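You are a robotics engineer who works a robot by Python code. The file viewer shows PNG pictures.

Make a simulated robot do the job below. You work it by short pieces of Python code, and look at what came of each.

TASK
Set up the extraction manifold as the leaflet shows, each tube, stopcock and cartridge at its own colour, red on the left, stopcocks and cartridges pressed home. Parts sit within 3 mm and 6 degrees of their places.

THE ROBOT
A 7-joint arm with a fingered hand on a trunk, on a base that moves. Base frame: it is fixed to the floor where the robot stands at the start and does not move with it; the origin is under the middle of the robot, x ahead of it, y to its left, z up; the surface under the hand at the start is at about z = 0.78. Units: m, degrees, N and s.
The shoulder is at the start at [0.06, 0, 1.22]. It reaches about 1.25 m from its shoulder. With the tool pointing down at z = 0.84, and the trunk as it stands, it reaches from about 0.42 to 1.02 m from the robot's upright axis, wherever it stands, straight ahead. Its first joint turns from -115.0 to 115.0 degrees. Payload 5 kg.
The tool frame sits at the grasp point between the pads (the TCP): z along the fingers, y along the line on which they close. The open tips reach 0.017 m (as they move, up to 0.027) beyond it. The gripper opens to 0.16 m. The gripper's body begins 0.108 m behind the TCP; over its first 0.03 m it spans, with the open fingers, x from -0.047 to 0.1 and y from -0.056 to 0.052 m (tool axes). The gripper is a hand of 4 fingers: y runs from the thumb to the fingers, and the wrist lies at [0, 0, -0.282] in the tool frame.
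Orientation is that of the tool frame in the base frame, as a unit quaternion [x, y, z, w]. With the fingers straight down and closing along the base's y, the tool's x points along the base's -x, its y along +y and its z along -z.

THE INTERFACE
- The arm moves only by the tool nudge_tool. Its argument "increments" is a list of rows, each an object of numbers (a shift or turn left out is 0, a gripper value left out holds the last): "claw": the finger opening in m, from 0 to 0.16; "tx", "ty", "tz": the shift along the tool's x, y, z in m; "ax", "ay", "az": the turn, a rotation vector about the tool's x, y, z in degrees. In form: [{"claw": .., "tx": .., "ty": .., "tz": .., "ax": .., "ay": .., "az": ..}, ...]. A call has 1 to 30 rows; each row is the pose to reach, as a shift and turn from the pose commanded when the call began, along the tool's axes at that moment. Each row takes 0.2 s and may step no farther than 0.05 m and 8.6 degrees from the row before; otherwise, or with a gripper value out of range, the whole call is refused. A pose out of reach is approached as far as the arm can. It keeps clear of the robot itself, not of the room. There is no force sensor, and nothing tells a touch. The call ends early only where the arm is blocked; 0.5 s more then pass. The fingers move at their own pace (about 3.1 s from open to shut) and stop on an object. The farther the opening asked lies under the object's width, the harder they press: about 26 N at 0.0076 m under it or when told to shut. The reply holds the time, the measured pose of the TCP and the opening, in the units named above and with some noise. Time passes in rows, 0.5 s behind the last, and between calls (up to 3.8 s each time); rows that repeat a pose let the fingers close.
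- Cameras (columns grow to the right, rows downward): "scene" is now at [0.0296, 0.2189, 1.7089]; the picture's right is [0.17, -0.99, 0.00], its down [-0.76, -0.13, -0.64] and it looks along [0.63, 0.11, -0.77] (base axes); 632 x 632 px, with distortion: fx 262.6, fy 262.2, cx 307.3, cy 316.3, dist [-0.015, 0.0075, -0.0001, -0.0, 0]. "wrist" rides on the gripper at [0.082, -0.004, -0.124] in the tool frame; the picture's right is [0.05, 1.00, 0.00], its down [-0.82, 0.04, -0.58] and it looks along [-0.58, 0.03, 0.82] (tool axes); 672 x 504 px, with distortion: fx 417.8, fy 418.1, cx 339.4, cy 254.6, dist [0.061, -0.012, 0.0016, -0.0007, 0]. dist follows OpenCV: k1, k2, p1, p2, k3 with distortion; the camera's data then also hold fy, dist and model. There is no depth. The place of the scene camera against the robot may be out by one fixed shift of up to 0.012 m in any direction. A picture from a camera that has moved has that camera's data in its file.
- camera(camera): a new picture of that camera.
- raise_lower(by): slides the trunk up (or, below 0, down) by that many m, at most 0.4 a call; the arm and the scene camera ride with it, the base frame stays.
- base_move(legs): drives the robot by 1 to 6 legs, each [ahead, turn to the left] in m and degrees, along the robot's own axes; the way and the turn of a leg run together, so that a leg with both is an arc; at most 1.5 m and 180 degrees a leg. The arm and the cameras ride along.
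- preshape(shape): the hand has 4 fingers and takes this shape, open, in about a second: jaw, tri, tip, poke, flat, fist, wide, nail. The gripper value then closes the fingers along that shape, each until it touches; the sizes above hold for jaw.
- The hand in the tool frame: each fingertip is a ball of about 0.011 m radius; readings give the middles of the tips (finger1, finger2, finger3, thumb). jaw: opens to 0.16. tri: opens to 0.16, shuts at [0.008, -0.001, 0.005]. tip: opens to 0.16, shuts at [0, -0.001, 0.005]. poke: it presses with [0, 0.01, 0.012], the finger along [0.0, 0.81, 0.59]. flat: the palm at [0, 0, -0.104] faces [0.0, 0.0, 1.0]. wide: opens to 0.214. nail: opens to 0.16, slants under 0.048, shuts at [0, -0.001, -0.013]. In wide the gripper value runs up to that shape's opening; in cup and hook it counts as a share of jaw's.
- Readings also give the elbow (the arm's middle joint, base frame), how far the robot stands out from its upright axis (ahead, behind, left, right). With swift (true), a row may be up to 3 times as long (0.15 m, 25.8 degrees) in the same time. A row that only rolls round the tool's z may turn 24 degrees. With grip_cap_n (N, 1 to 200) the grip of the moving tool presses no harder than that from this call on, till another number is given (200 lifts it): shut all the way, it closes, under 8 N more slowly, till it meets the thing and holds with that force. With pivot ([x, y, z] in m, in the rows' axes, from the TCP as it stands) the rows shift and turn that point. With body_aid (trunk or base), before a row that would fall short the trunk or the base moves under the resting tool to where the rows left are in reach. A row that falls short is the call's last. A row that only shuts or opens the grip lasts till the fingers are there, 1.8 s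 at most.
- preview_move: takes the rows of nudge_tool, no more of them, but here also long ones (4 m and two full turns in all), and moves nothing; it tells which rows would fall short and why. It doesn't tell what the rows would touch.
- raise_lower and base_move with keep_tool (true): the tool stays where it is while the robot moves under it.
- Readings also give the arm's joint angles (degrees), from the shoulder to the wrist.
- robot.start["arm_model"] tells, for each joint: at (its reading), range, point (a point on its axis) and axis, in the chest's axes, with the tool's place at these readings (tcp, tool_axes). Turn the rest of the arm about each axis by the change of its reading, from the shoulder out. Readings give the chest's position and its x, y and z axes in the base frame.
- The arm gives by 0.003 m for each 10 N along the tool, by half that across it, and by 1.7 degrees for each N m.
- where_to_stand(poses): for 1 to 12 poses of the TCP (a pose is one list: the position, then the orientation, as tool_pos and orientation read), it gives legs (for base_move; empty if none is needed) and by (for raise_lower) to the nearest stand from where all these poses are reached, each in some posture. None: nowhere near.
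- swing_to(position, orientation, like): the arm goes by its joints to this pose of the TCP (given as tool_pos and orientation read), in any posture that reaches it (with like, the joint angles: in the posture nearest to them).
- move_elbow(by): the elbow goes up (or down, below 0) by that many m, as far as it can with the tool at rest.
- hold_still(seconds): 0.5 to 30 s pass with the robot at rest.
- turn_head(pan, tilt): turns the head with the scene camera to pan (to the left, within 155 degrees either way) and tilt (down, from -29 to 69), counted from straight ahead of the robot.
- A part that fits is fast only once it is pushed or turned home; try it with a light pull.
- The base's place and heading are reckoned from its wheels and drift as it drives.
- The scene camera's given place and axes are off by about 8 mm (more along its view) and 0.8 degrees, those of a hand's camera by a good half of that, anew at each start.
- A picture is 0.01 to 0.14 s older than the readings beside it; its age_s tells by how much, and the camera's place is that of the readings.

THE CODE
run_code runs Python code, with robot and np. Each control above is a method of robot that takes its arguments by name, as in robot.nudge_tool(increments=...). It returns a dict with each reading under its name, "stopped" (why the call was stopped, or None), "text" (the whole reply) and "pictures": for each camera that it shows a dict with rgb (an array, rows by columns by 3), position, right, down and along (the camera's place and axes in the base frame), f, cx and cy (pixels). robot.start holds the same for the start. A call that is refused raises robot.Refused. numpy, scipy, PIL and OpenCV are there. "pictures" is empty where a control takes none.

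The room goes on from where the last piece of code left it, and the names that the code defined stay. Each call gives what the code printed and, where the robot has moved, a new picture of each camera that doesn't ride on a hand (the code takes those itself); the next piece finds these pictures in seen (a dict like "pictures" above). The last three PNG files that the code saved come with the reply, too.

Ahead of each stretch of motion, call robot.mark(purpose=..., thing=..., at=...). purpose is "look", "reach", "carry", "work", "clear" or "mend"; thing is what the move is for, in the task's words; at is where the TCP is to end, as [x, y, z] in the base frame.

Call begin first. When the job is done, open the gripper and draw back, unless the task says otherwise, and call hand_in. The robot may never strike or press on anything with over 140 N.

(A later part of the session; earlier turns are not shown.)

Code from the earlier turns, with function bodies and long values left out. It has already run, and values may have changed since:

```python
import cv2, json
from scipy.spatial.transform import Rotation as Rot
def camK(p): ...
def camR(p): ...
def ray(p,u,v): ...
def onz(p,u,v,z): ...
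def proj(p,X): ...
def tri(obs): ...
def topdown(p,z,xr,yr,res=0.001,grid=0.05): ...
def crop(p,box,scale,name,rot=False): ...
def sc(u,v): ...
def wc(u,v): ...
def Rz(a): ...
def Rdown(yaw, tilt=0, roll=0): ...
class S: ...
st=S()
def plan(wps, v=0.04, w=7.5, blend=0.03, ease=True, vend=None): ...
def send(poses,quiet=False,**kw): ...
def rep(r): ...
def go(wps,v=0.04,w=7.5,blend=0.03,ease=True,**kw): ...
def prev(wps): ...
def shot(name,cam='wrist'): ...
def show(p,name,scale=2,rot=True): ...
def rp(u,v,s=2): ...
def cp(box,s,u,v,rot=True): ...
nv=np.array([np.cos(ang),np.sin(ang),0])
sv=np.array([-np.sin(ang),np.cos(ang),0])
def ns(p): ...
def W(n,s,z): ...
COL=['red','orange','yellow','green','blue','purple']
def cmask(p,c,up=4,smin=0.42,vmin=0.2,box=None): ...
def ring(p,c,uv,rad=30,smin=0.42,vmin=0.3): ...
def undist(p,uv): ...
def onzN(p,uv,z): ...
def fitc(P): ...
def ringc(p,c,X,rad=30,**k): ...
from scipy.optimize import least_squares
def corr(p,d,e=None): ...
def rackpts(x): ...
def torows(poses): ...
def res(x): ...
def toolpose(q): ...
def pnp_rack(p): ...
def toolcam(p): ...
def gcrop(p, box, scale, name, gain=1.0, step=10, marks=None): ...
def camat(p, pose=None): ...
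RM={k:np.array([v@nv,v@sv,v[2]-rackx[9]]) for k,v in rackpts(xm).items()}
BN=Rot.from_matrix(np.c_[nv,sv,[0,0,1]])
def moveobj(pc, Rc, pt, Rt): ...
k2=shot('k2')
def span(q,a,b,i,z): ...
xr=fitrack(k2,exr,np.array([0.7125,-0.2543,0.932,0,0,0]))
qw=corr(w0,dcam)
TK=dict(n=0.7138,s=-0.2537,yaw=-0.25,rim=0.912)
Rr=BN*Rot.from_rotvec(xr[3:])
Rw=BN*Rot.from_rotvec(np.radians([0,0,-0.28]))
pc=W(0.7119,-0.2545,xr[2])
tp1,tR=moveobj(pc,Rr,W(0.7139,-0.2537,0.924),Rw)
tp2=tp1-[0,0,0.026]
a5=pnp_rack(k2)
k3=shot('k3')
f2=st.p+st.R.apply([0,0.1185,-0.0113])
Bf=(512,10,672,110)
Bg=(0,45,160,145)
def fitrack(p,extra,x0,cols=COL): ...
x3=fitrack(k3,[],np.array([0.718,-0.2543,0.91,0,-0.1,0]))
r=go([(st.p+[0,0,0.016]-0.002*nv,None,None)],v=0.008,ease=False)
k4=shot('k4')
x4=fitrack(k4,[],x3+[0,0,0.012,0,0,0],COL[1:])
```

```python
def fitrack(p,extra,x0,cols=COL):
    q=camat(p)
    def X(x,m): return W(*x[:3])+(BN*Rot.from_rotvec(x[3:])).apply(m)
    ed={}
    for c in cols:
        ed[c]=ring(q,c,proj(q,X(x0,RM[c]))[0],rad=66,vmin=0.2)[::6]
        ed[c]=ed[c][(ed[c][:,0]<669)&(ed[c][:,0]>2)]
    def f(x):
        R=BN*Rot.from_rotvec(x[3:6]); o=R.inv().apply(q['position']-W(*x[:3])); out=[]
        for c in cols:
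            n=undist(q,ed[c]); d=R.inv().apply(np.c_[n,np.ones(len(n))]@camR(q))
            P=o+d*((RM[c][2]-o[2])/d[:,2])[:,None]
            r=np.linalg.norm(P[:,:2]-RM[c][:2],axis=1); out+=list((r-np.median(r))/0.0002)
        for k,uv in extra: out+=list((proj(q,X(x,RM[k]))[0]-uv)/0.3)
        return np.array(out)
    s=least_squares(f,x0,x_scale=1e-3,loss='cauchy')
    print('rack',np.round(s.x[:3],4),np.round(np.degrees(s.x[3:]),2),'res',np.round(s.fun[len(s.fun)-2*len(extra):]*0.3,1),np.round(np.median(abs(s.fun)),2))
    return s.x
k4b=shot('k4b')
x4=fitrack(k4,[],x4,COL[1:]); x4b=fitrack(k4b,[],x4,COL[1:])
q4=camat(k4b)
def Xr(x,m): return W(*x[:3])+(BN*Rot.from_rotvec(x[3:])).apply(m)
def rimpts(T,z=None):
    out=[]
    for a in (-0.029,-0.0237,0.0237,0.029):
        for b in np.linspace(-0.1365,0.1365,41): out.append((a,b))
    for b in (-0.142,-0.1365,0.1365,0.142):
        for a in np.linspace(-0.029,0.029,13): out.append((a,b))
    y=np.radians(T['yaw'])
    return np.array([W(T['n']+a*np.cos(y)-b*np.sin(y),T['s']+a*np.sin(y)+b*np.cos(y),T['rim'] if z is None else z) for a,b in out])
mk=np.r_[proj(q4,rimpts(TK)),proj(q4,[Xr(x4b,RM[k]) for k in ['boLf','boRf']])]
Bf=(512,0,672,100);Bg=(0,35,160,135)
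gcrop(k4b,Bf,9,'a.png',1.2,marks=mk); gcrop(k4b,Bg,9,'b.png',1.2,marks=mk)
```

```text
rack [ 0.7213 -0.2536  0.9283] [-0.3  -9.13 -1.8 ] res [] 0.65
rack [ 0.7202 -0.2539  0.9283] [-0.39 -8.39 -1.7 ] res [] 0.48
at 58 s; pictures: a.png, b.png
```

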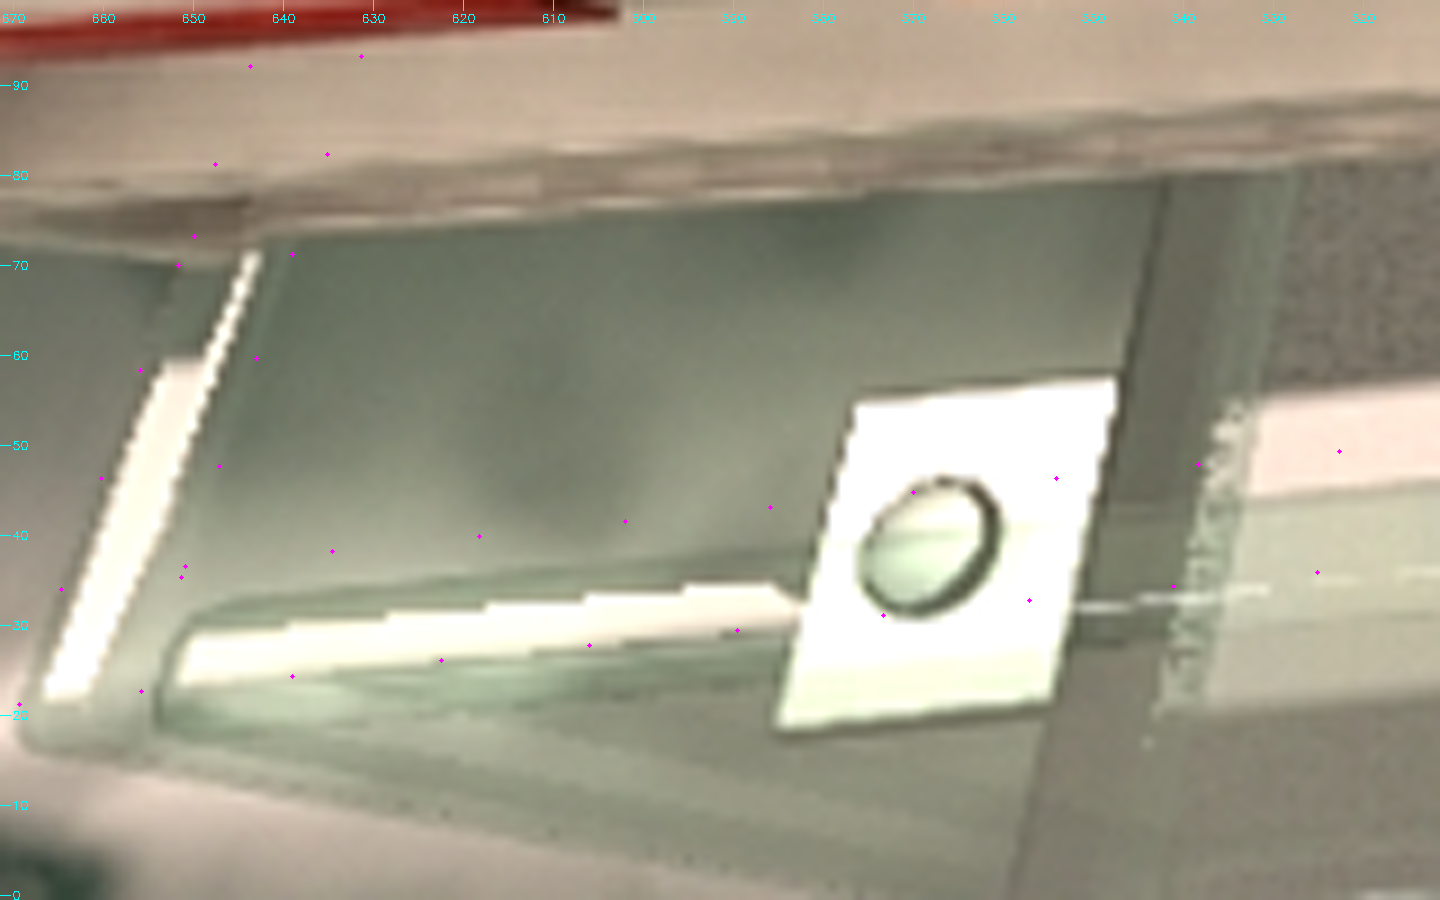

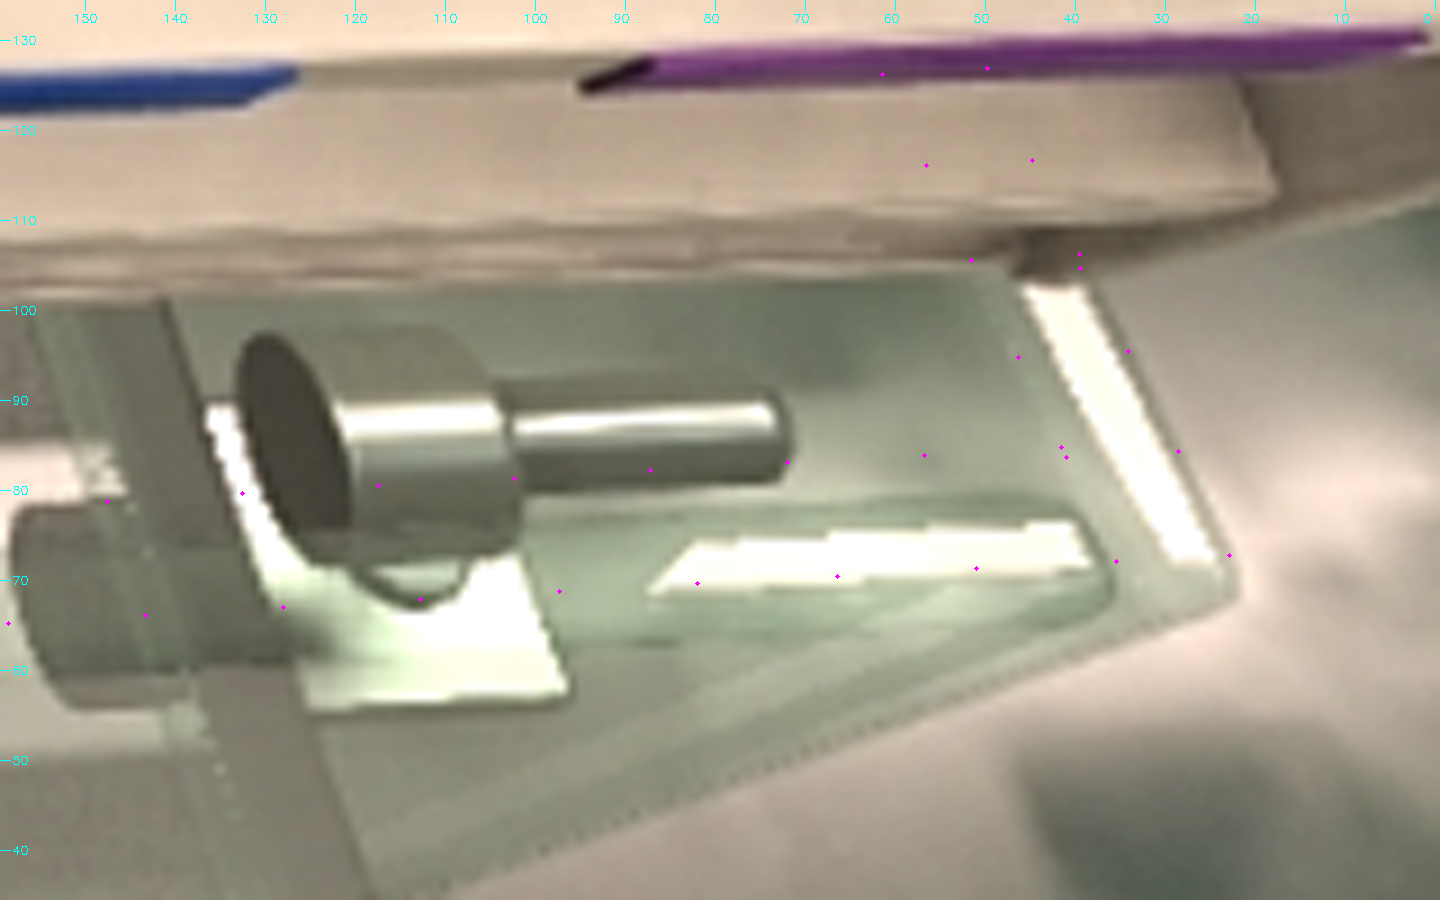

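```python
a=ns(onz(q4,*cp(Bf,9,500,574),0.912)); b=ns(onz(q4,*cp(Bg,9,800,505),0.912)); print(a,b,np.degrees(-(a[0]-b[0])/(a[1]-b[1])))
nin=(a[0]+b[0])/2
edge=np.array([-0.0218,0,0])
pc=Xr(x4b,edge); Rr=BN*Rot.from_rotvec(x4b[3:]); print(ns(pc))
Rw=BN*Rot.from_euler('z',-0.25,degrees=True)*Rot.from_euler('y',-8.0,degrees=True)
tp,tR=moveobj(pc,Rr,W(nin+0.003,-0.2537,0.9165),Rw)
robot.mark(purpose='carry',thing='tube rack',at=list(tp-[0,0,0.08]))
go([(tp,tR,None)],v=0.005,ease=False)
k5=shot('k5'); q5=camat(k5)
x5=fitrack(k5,[],np.r_[nin+0.0246,-0.2537,0.9195,0,-0.14,0],COL[1:]); print(ns(Xr(x5,edge)))
T=dict(TK); T['n']=nin+0.0237
mk=np.r_[proj(q5,rimpts(T)),proj(q5,[Xr(x5,RM[k]) for k in ['boLf','boRf']])]
Bf=(512,5,672,105);Bg=(0,45,160,145)
gcrop(k5,Bf,9,'a.png',1.2,marks=mk); gcrop(k5,Bg,9,'b.png',1.2,marks=mk)
```

```text
[ 0.6888 -0.1323  0.912 ] [ 0.6876 -0.3762  0.912 ] -0.28189805418490194
[ 0.6986 -0.2533  0.9251]
t 59.3 pos [0.7629, -0.0193, 0.9885] err mm [-2.5 -1.2 -0.8] deg [ 0.01 -0.19 -0.1 ] w 0.2043 j [28.9, 24.9, 3.3, 126.8, -0.7, 28.9, -110.3]
rack [ 0.7121 -0.254   0.9194] [-0.08 -7.53 -0.26] res [] 0.5
[ 0.6905 -0.2539  0.9166]
at 60 s; pictures: scene, a.png, b.png
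```

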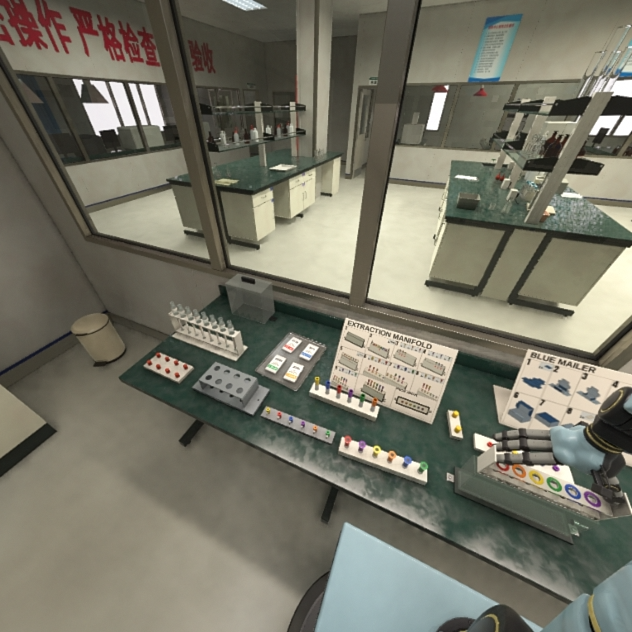

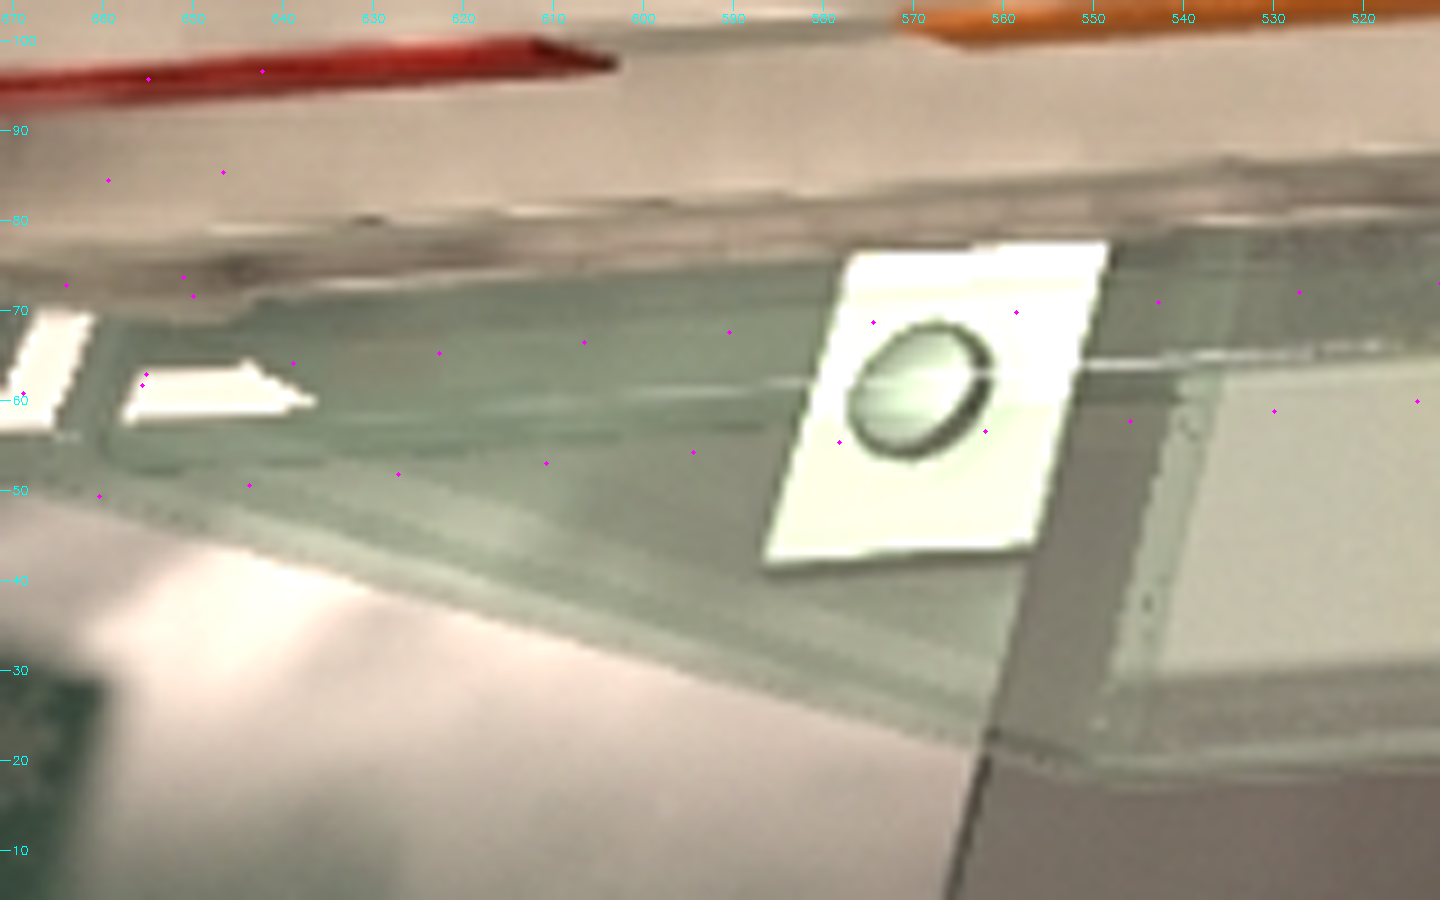

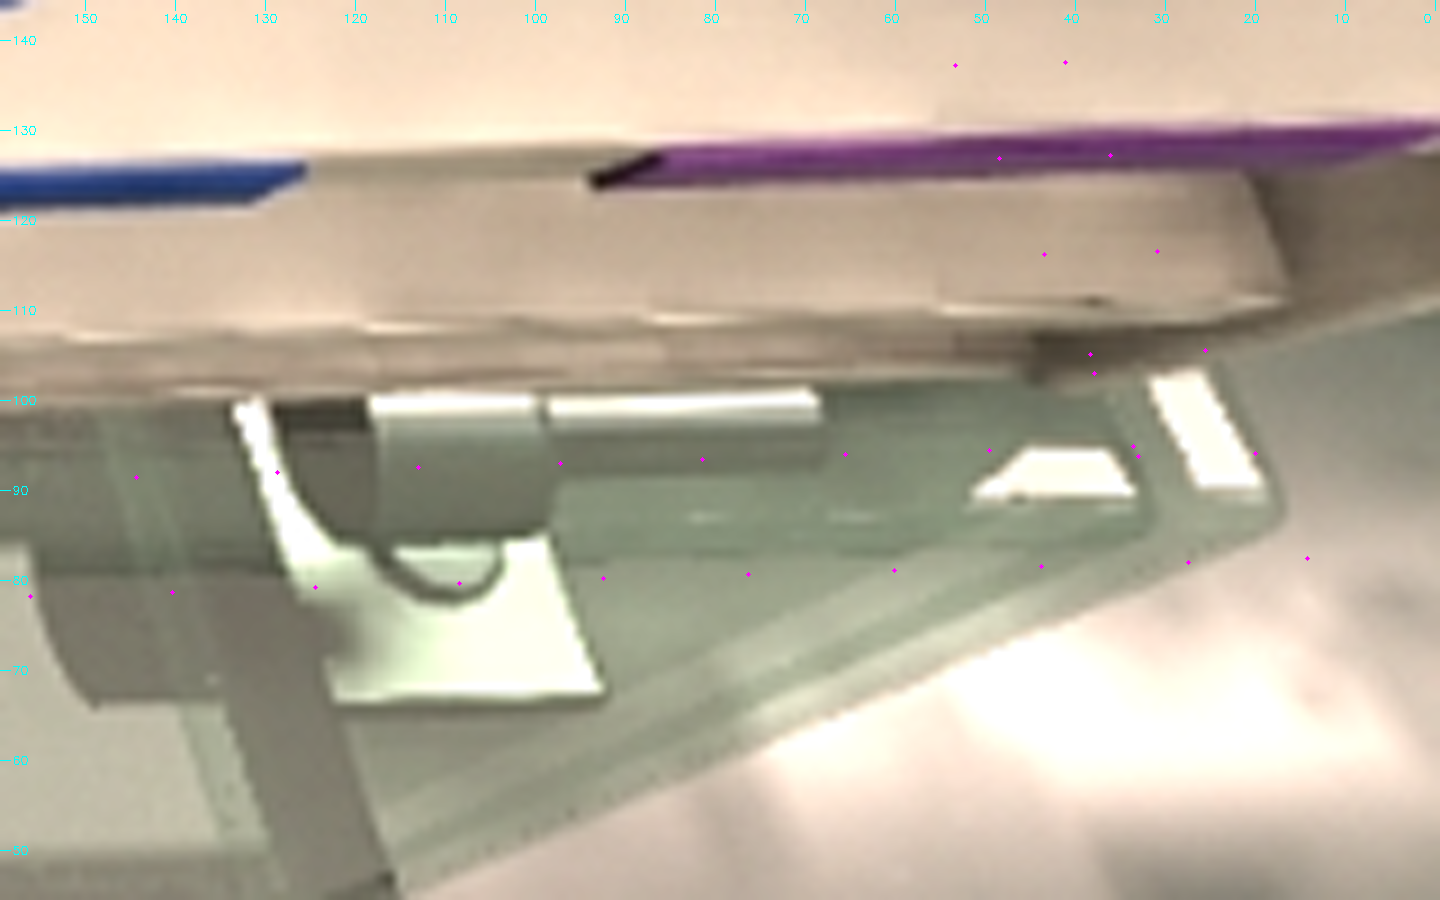

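```python
p0=st.p.copy(); R_=st.R
def d(n,s,z): return W(n,s,z)
poses=[(p0+d(0.0012,0.0007,-0.002),R_,None),(p0+d(0.0012,0.0007,-0.0055),R_,None),(p0+d(0.0012,0.0007,-0.008),R_,None),(p0+d(0.0,0.0007,-0.0095),R_,None),(p0+d(0.0,0.0007,-0.013),R_,None),(p0+d(0.0005,0.0007,-0.018),R_,None)]
send(poses)
k6=shot('k6'); x6=fitrack(k6,[],x5+[0,0,-0.018,0,0,0],COL[1:]); show(k6,'a.png')
```

```text
t 63.9 pos [0.7637, -0.017, 0.9717] err mm [-1.9  0.3  0.4] deg [-0.23 -0.1  -0.1 ] w 0.2042 j [28.4, 26.6, 3.1, 127.0, -1.1, 27.0, -109.6]
rack [ 0.7129 -0.2531  0.9014] [ 0.06 -7.48 -0.28] res [] 0.26
at 65 s; pictures: scene, a.png
```

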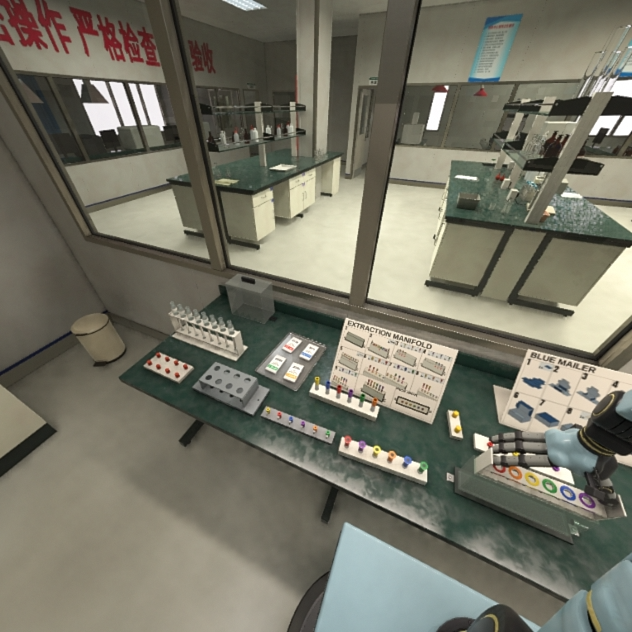

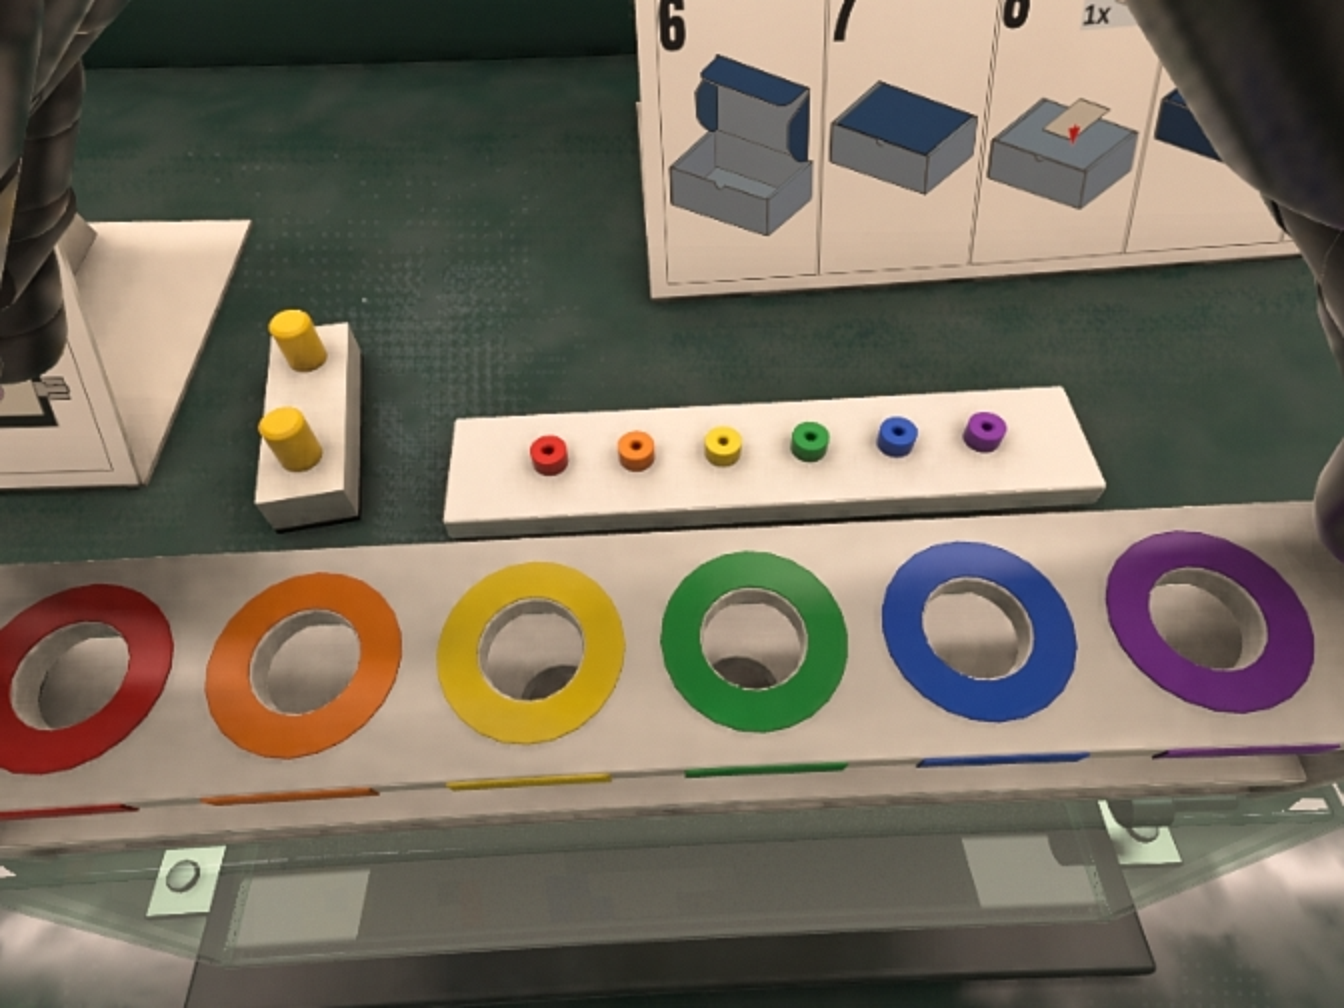

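```python
f1=np.array([0.0293,0.1166,-0.0071]); th=np.array([0,-0.114,-0.012]); f2t=np.array([0.0004,0.1185,-0.0113]); f3t=np.array([-0.03,0.1193,-0.0113])
ax=(f1+th)/2
A0=st.p+st.R.apply(ax); print(ns(A0),ns(st.p+st.R.apply(f1)),ns(st.p+st.R.apply(th)))
nA=ns(A0)[0]+0.0866*np.sin(np.radians(7.48))+0.0005
def pose(n,z,phi):
    R=Rot.from_rotvec(-np.radians(phi)*sv)*st.R
    return W(n,ns(A0)[1],z)-R.apply(ax),R
zA=A0[2]
for phi in (0,20):
    p_,R_=pose(nA,0.92,phi); print(phi,ns(p_+R_.apply(f2t)),ns(p_+R_.apply(f3t)),ns(p_))
p_,R_=pose(nA,0.92,20); zf=0.92-((p_+R_.apply(f2t))[2]-(0.912+0.011+0.0035)); print(zA,zf)
wp=[(*pose(ns(A0)[0]+0.005,zA-0.008,0),None,0.006),(*pose(nA,zA-0.028,0),None,0.008),(*pose(nA,zA-0.04,5),None,0.009),(*pose(nA,zf+0.006,20),None,0.009),(*pose(nA,zf,20),None,0.004)]
go(wp,w=5,blend=0.003,ease=False)
k7=shot('k7'); show(k7,'a.png'); print(st.last['fingertips'])
```

```text
[ 0.7071 -0.2543  0.981 ] [ 0.7039 -0.1381  0.981 ] [ 0.7102 -0.3705  0.981 ]
0 [ 0.7447 -0.1391  0.9241] [ 0.775  -0.1414  0.924 ] [ 0.7333 -0.2568  0.9104]
20 [ 0.7417 -0.1391  0.9327] [ 0.7702 -0.1414  0.9429] [ 0.7357 -0.2568  0.9159]
0.9809902942938501 0.9138021790191673
t 69.3 pos [0.7778, -0.0124, 0.9081] err mm [-1.4  0.4 -1.6] deg [0.06 0.14 0.24] w 0.2054 j [50.4, 34.7, 21.9, 136.5, 0.1, -4.8, -119.4]
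[[0.0293, 0.1177, -0.0076], [0.0004, 0.1185, -0.0113], [-0.03, 0.1193, -0.0113], [0.0002, -0.1141, -0.0129]]
at 70 s; pictures: scene, a.png
```

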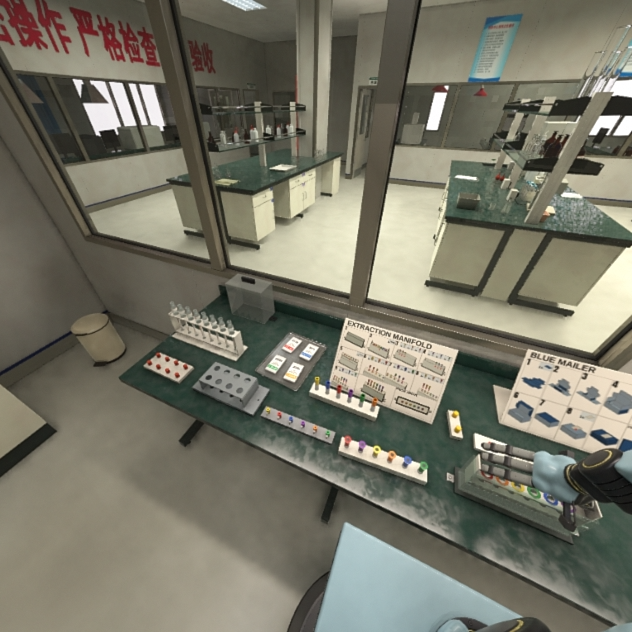

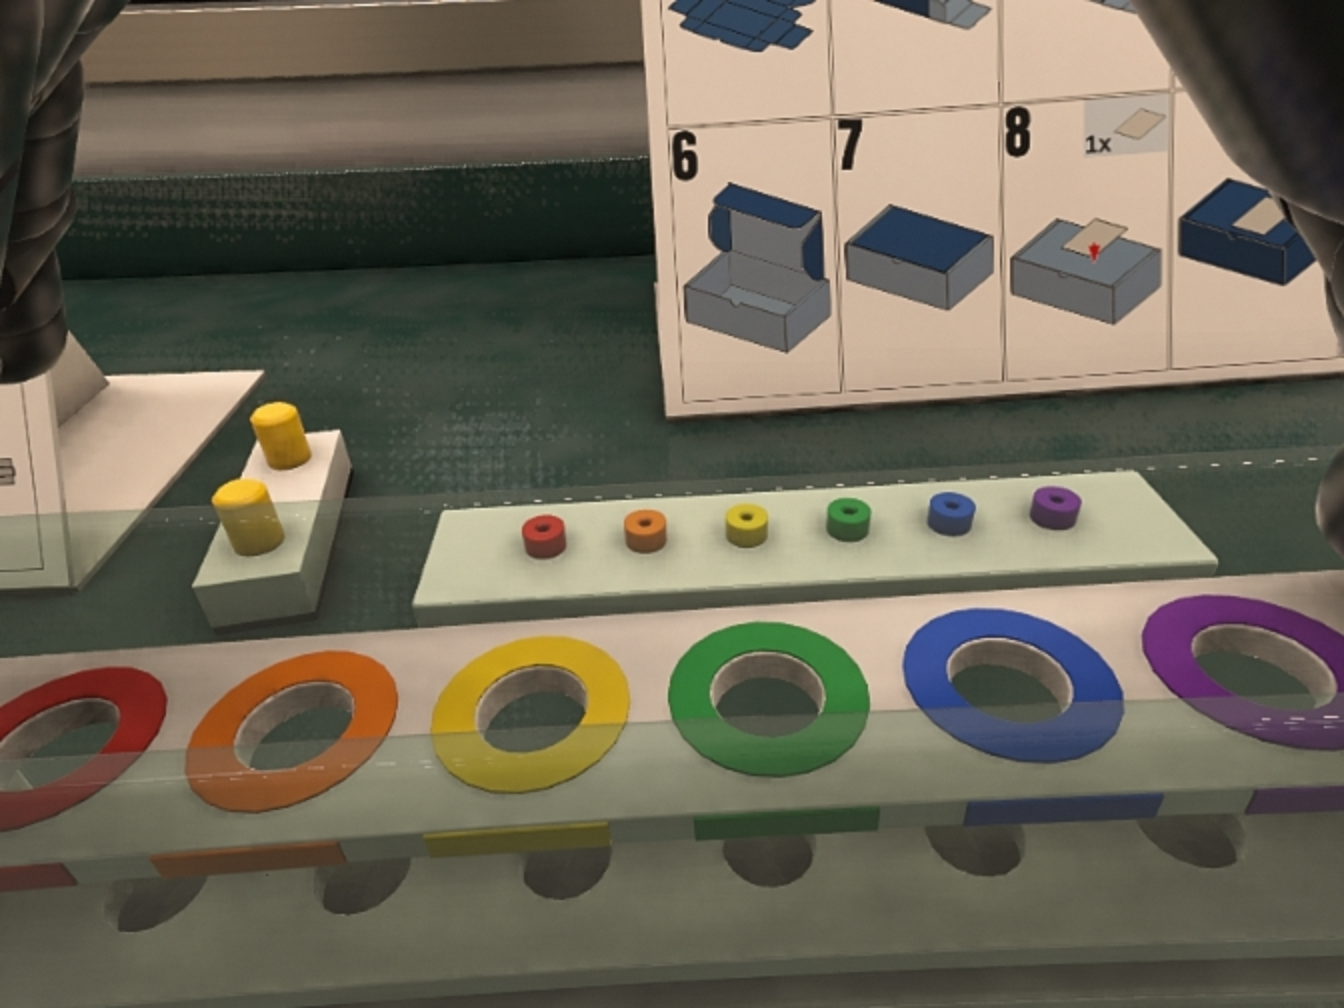

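```python
x7=fitrack(k7,[],np.array([0.714,-0.2535,0.827,0,0,0]),COL[1:5])
robot.mark(purpose='clear',thing='tube rack',at=list(W(0.67,-0.2537,1.03)))
p0=st.p.copy(); R_=st.R
send([(p0+[0,0,0.001],R_,0.203),(p0+[0,0,0.002],R_,0.197),(p0+[0,0,0.004],R_,0.19)])
go([(p0+[0,0,0.04],R_,0.175),(W(0.70,-0.2537,1.03),Rdown(18.3),0.16)],v=0.025)
k8=shot('k8'); show(k8,'a.png')
```

```text
rack [ 0.7128 -0.2556  0.8324] [-1.56 -0.25 -0.77] res [] 0.56
t 71.8 pos [0.7758, -0.0137, 0.9132] err mm [-3.4 -0.9 -0.5] deg [ 0.06  0.16 -0.45] w 0.1915 j [50.3, 34.0, 21.9, 136.7, 0.4, -4.5, -118.9]
t 73.5 pos [0.7423, -0.0211, 1.0287] err mm [-2.  -0.  -1.3] deg [-0.32 -0.17 -0.35] w 0.16 j [34.4, 18.9, 9.5, 129.3, -6.0, 32.0, -110.8]
at 74 s; pictures: scene, a.png
```

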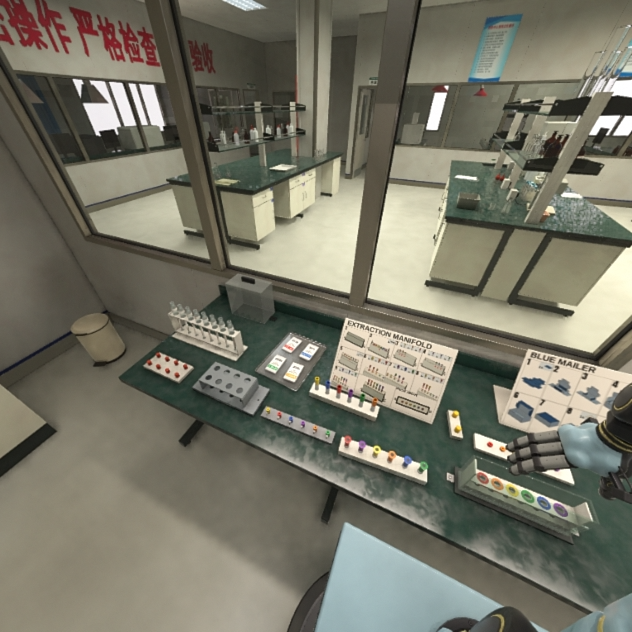

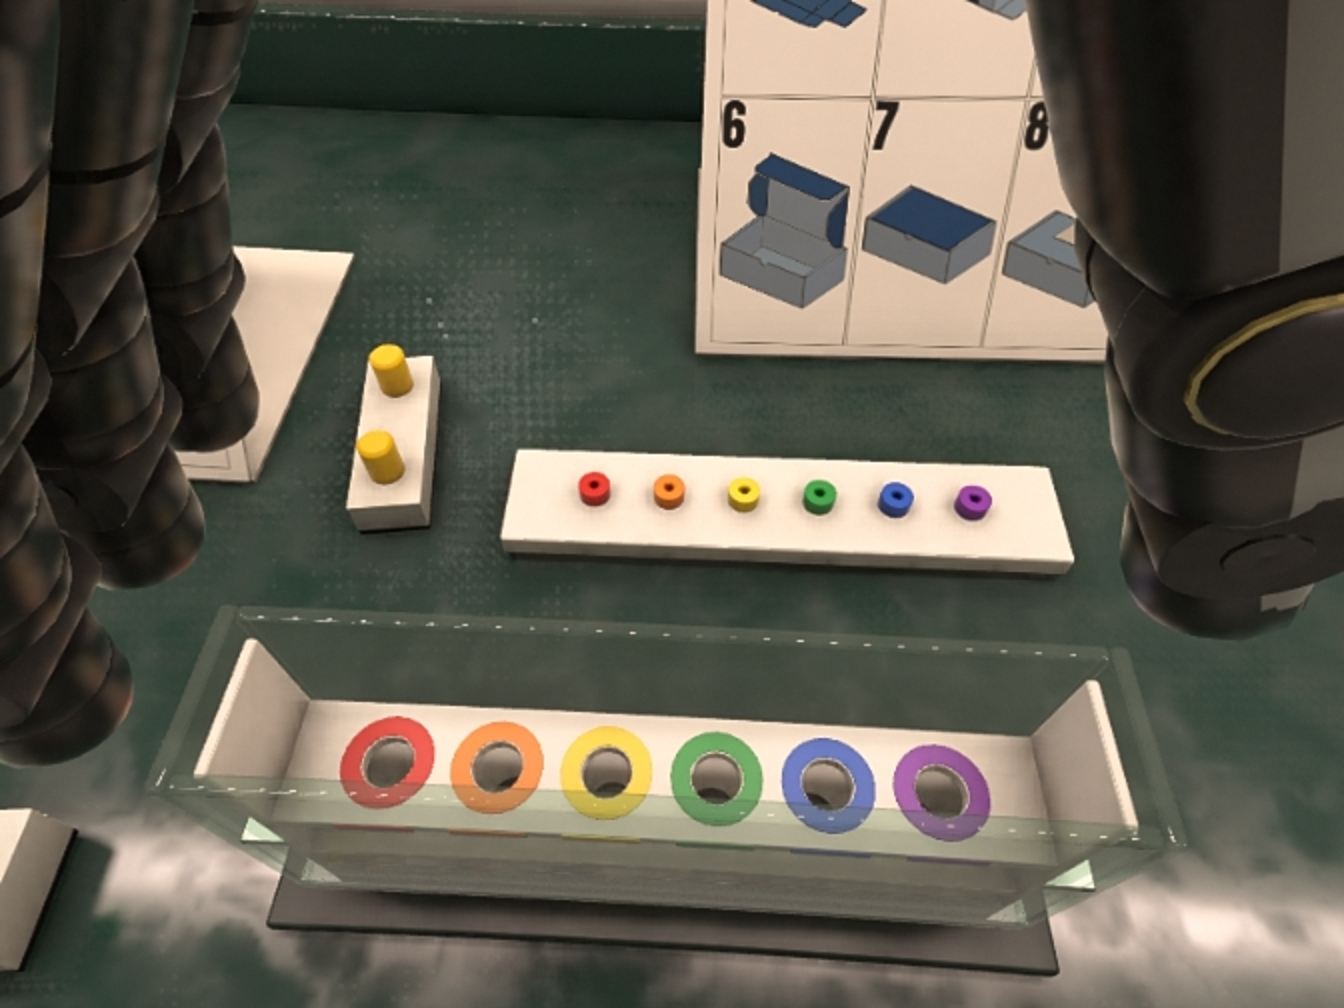

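```python
q8=camat(k8)
Bf=(490,85,610,215);Bg=(65,65,185,195)
xm0=np.array([0.7135,-0.254,0.794,0,0,0])
gcrop(k8,Bf,10,'a.png',1.3); gcrop(k8,Bg,10,'b.png',1.3)
for i,c in enumerate(COL):
    X=Xr(xm0,RM[c]); uv,r_,sd=ringc(q8,c,X,rad=32,smin=0.25); print(c,ns(onz(q8,*uv,X[2])),round(r_,4),round(sd,5))
```

```text
red [ 0.7126 -0.1559  0.855 ] 0.016 0.00023
orange [ 0.7123 -0.1947  0.855 ] 0.0165 0.00014
yellow [ 0.7121 -0.2334  0.855 ] 0.0167 0.0001
green [ 0.712  -0.2721  0.855 ] 0.0156 0.00012
blue [ 0.7123 -0.3108  0.855 ] 0.0154 0.00025
purple [ 0.7131 -0.3494  0.855 ] 0.0131 0.00289
at 74 s; pictures: a.png, b.png
```

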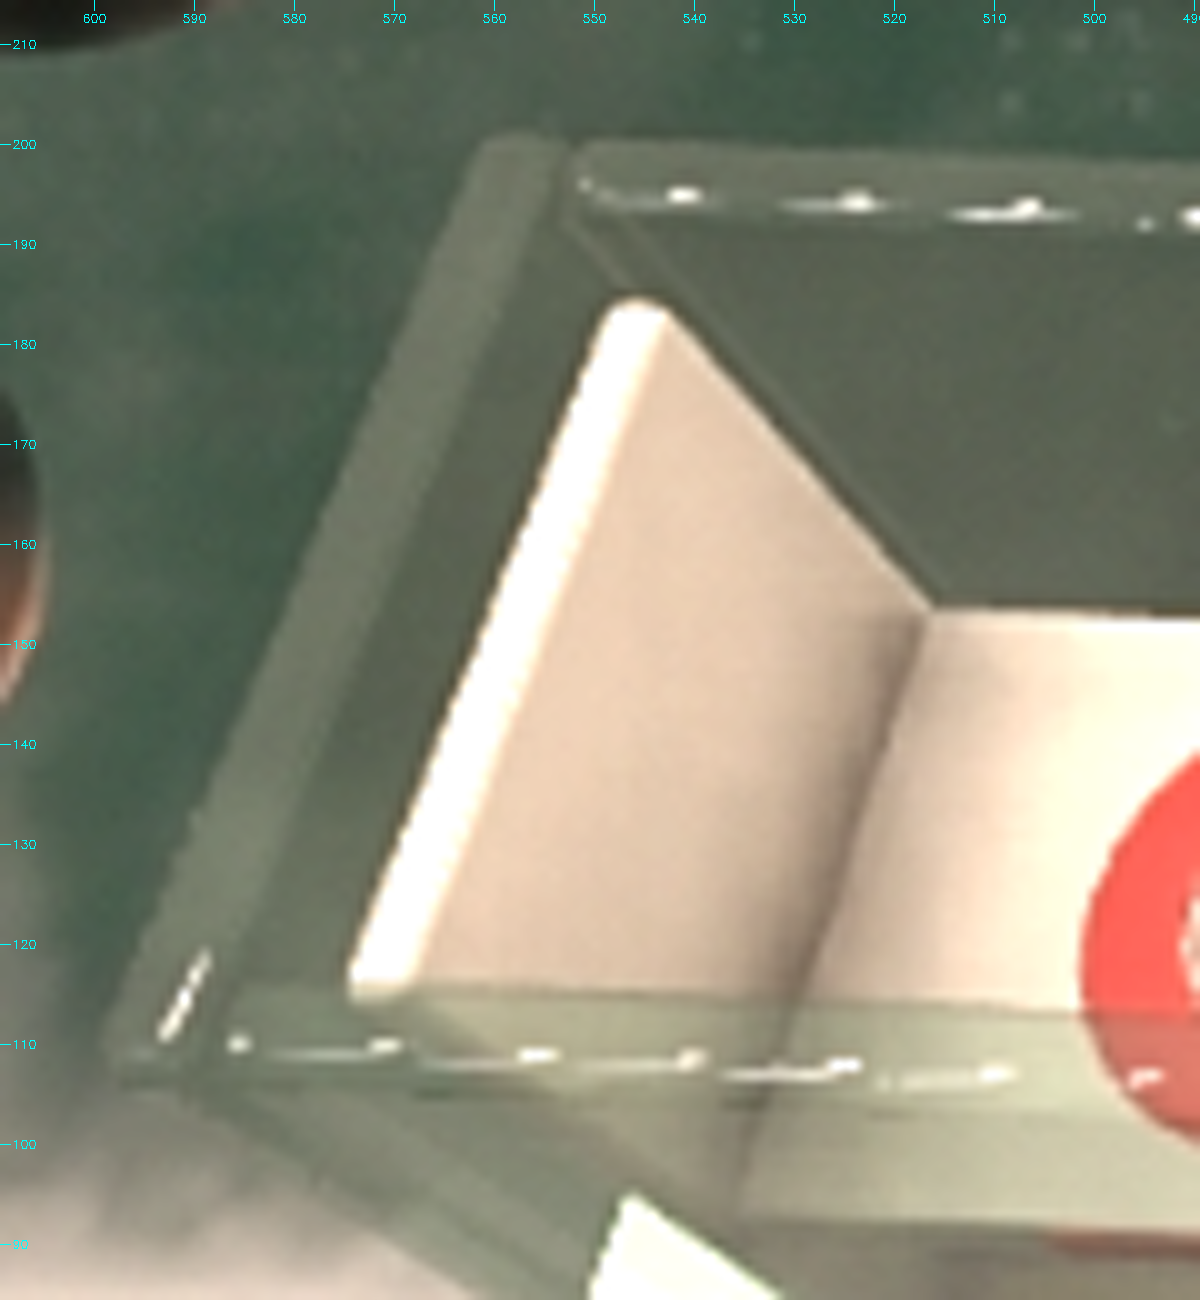

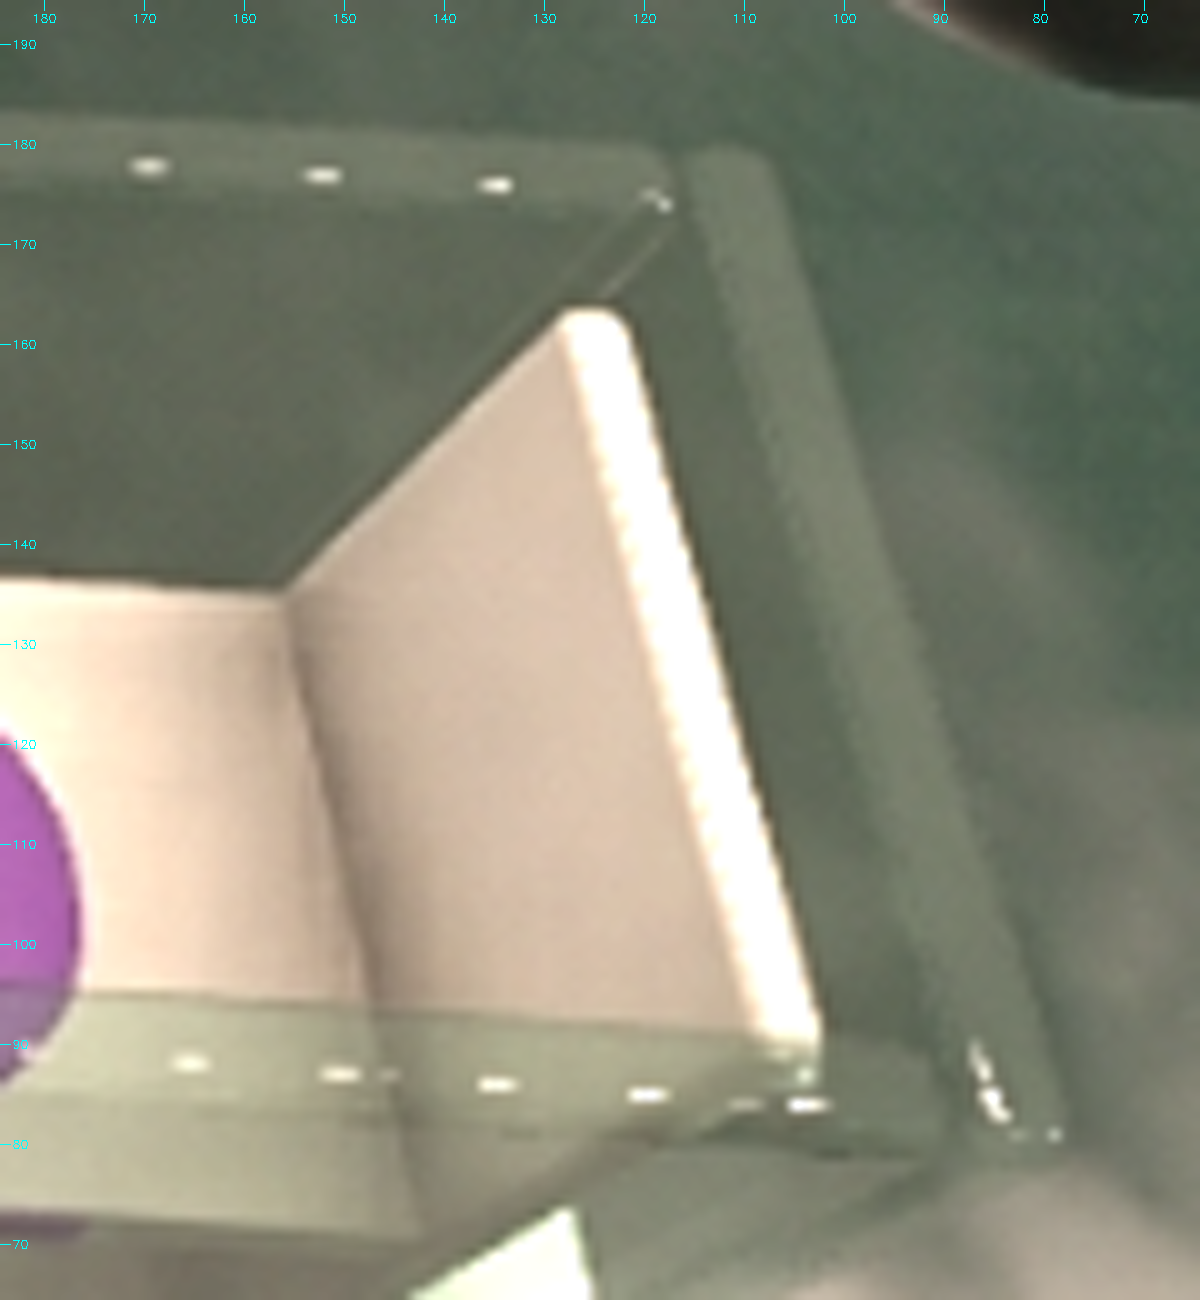

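```python
def edgepts(q,X,r,c,n=72,w=0.003,sign=1):
    # sub-pixel outline of a coloured disc on a pale ground, along rays in the plane z = X[2]
    im=q['rgb'].astype(np.float32); chroma=(im.max(2)-im.min(2))/(im.max(2)+10) if c is None else c
    a=np.linspace(0,2*np.pi,n,endpoint=False); t=np.linspace(r-w,r+w,41)
    P=X+np.stack([np.outer(np.cos(a),t),np.outer(np.sin(a),t),np.zeros((n,41))],2)
    uv=proj(q,P.reshape(-1,3)).astype(np.float32)
    v=cv2.remap(im,uv[:,0].reshape(n,41),uv[:,1].reshape(n,41),cv2.INTER_CUBIC,borderMode=cv2.BORDER_REPLICATE)
    from scipy.ndimage import gaussian_filter1d
    g=np.linalg.norm(gaussian_filter1d(v,1.5,axis=1,order=1),axis=2)
    k=np.clip(g[:,2:-2].argmax(1)+2,2,38); i=np.arange(n)
    dl=0.5*(g[i,k-1]-g[i,k+1])/(g[i,k-1]-2*g[i,k]+g[i,k+1]-1e-9)
    rr=t[k]+np.clip(dl,-1,1)*(t[1]-t[0])
    return X+np.stack([np.cos(a)*rr,np.sin(a)*rr,0*rr],1),g[i,k]
def rcirc(P,wt,c0,r0,fixr=False):
    def f(x): return (np.linalg.norm(P[:,:2]-x[:2],axis=1)-(r0 if fixr else x[2]))*np.sqrt(wt/np.median(wt))/0.0001
    s=least_squares(f,np.r_[c0[:2],r0],loss='cauchy',x_scale=1e-3); return s.x,np.median(abs(s.fun))*0.1
def disc(q,X,r,w=0.003,it=2,fixr=False):
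    X=np.array(X,float)
    for k in range(it):
        P,wt=edgepts(q,X,r,None,w=w if k==0 else min(w,0.0015)); x,e=rcirc(P,wt,X,r,fixr); X[:2]=x[:2]
    return X,x[2],e
zr=0.8595; HO=[]
for i,c in enumerate(COL):
    X,r_,e=disc(q8,W(0.7108,-0.2527+(2.5-i)*0.0381,zr),0.016); HO.append(X); print(c,ns(X),round(r_,4),round(e,3))
print('rim',[ns(onz(q8,*uv,0.913)) for uv in [cp(Bf,10,320,520),cp(Bf,10,400,520),cp(Bg,10,875,520),cp(Bg,10,790,520),cp(Bf,10,900,150),cp(Bf,10,900,1000),cp(Bf,10,900,1108),cp(Bg,10,300,127),cp(Bg,10,300,1005),cp(Bg,10,300,1103)]])
print('ears',[ns(onz(q8,*uv,0.907)) for uv in [cp(Bf,10,480,620),cp(Bg,10,720,640)]])
robot.mark(purpose='reach',thing='red tube',at=list(W(0.85,0.33,0.855)))
r=robot.preshape(shape='tip'); st.last=r; st.claw=0.16; print(r['fingertips'],r['width'])
```

```text
red [ 0.7108 -0.1575  0.8595] 0.016 0.067
orange [ 0.7107 -0.1957  0.8595] 0.016 0.075
yellow [ 0.7106 -0.2338  0.8595] 0.016 0.072
green [ 0.7106 -0.2719  0.8595] 0.016 0.058
blue [ 0.7105 -0.31    0.8595] 0.016 0.071
purple [ 0.7104 -0.348   0.8595] 0.016 0.081
rim [array([ 0.7153, -0.1113,  0.913 ]), array([ 0.7155, -0.116 ,  0.913 ]), array([ 0.7176, -0.3936,  0.913 ]), array([ 0.7173, -0.3888,  0.913 ]), array([ 0.7412, -0.1378,  0.913 ]), array([ 0.6888, -0.1541,  0.913 ]), array([ 0.683 , -0.1559,  0.913 ]), array([ 0.7406, -0.3664,  0.913 ]), array([ 0.6882, -0.3554,  0.913 ]), array([ 0.6832, -0.3544,  0.913 ])]
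ears [array([ 0.7118, -0.1195,  0.907 ]), array([ 0.7121, -0.3861,  0.907 ])]
[[0.0294, 0.1218, -0.0122], [-0.0003, 0.09, 0.0064], [-0.0302, 0.1215, -0.0136], [-0.0001, -0.093, 0.004]] 0.1591
at 74 s; pictures: scene
```

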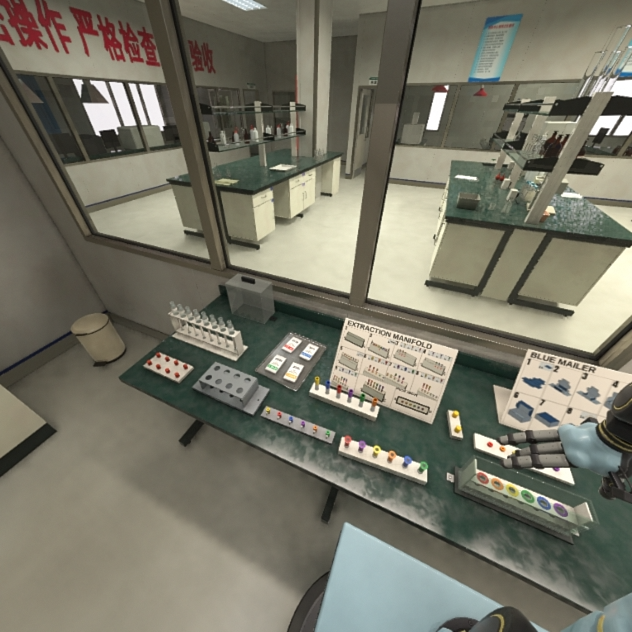

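```python
for c,uv in [('orange',wc(927,290)),('green',wc(1028,264)),('purple',wc(1133,238)),('red',wc(1243,209))]: print(c,ns(onz(qw,*uv,0.855)))
R18=Rdown(18.3)
tgt=W(0.845,0.345,0.93)
r=go([(W(0.80,0.2,1.0),R18,0.06),(tgt,R18,0.023)],v=0.045,blend=0.08)
t1=shot('t1'); show(t1,'a.png'); print(r['fingertips'])
```

```text
orange [0.842  0.2046 0.855 ]
green [0.8422 0.2548 0.855 ]
purple [0.8429 0.3045 0.855 ]
red [0.8429 0.3538 0.855 ]
t 78.1 pos [0.6911, 0.5932, 0.9288] err mm [-2.8  0.3 -1.2] deg [-0.15  0.21  0.  ] w 0.022 j [-26.5, 44.3, 10.6, 98.8, -11.8, 38.2, -47.3]
[[0.0293, 0.1208, -0.0105], [0.0002, 0.0129, 0.003], [-0.0307, 0.1201, -0.0124], [0.0007, -0.0203, 0.002]]
at 78 s; pictures: scene, a.png
```

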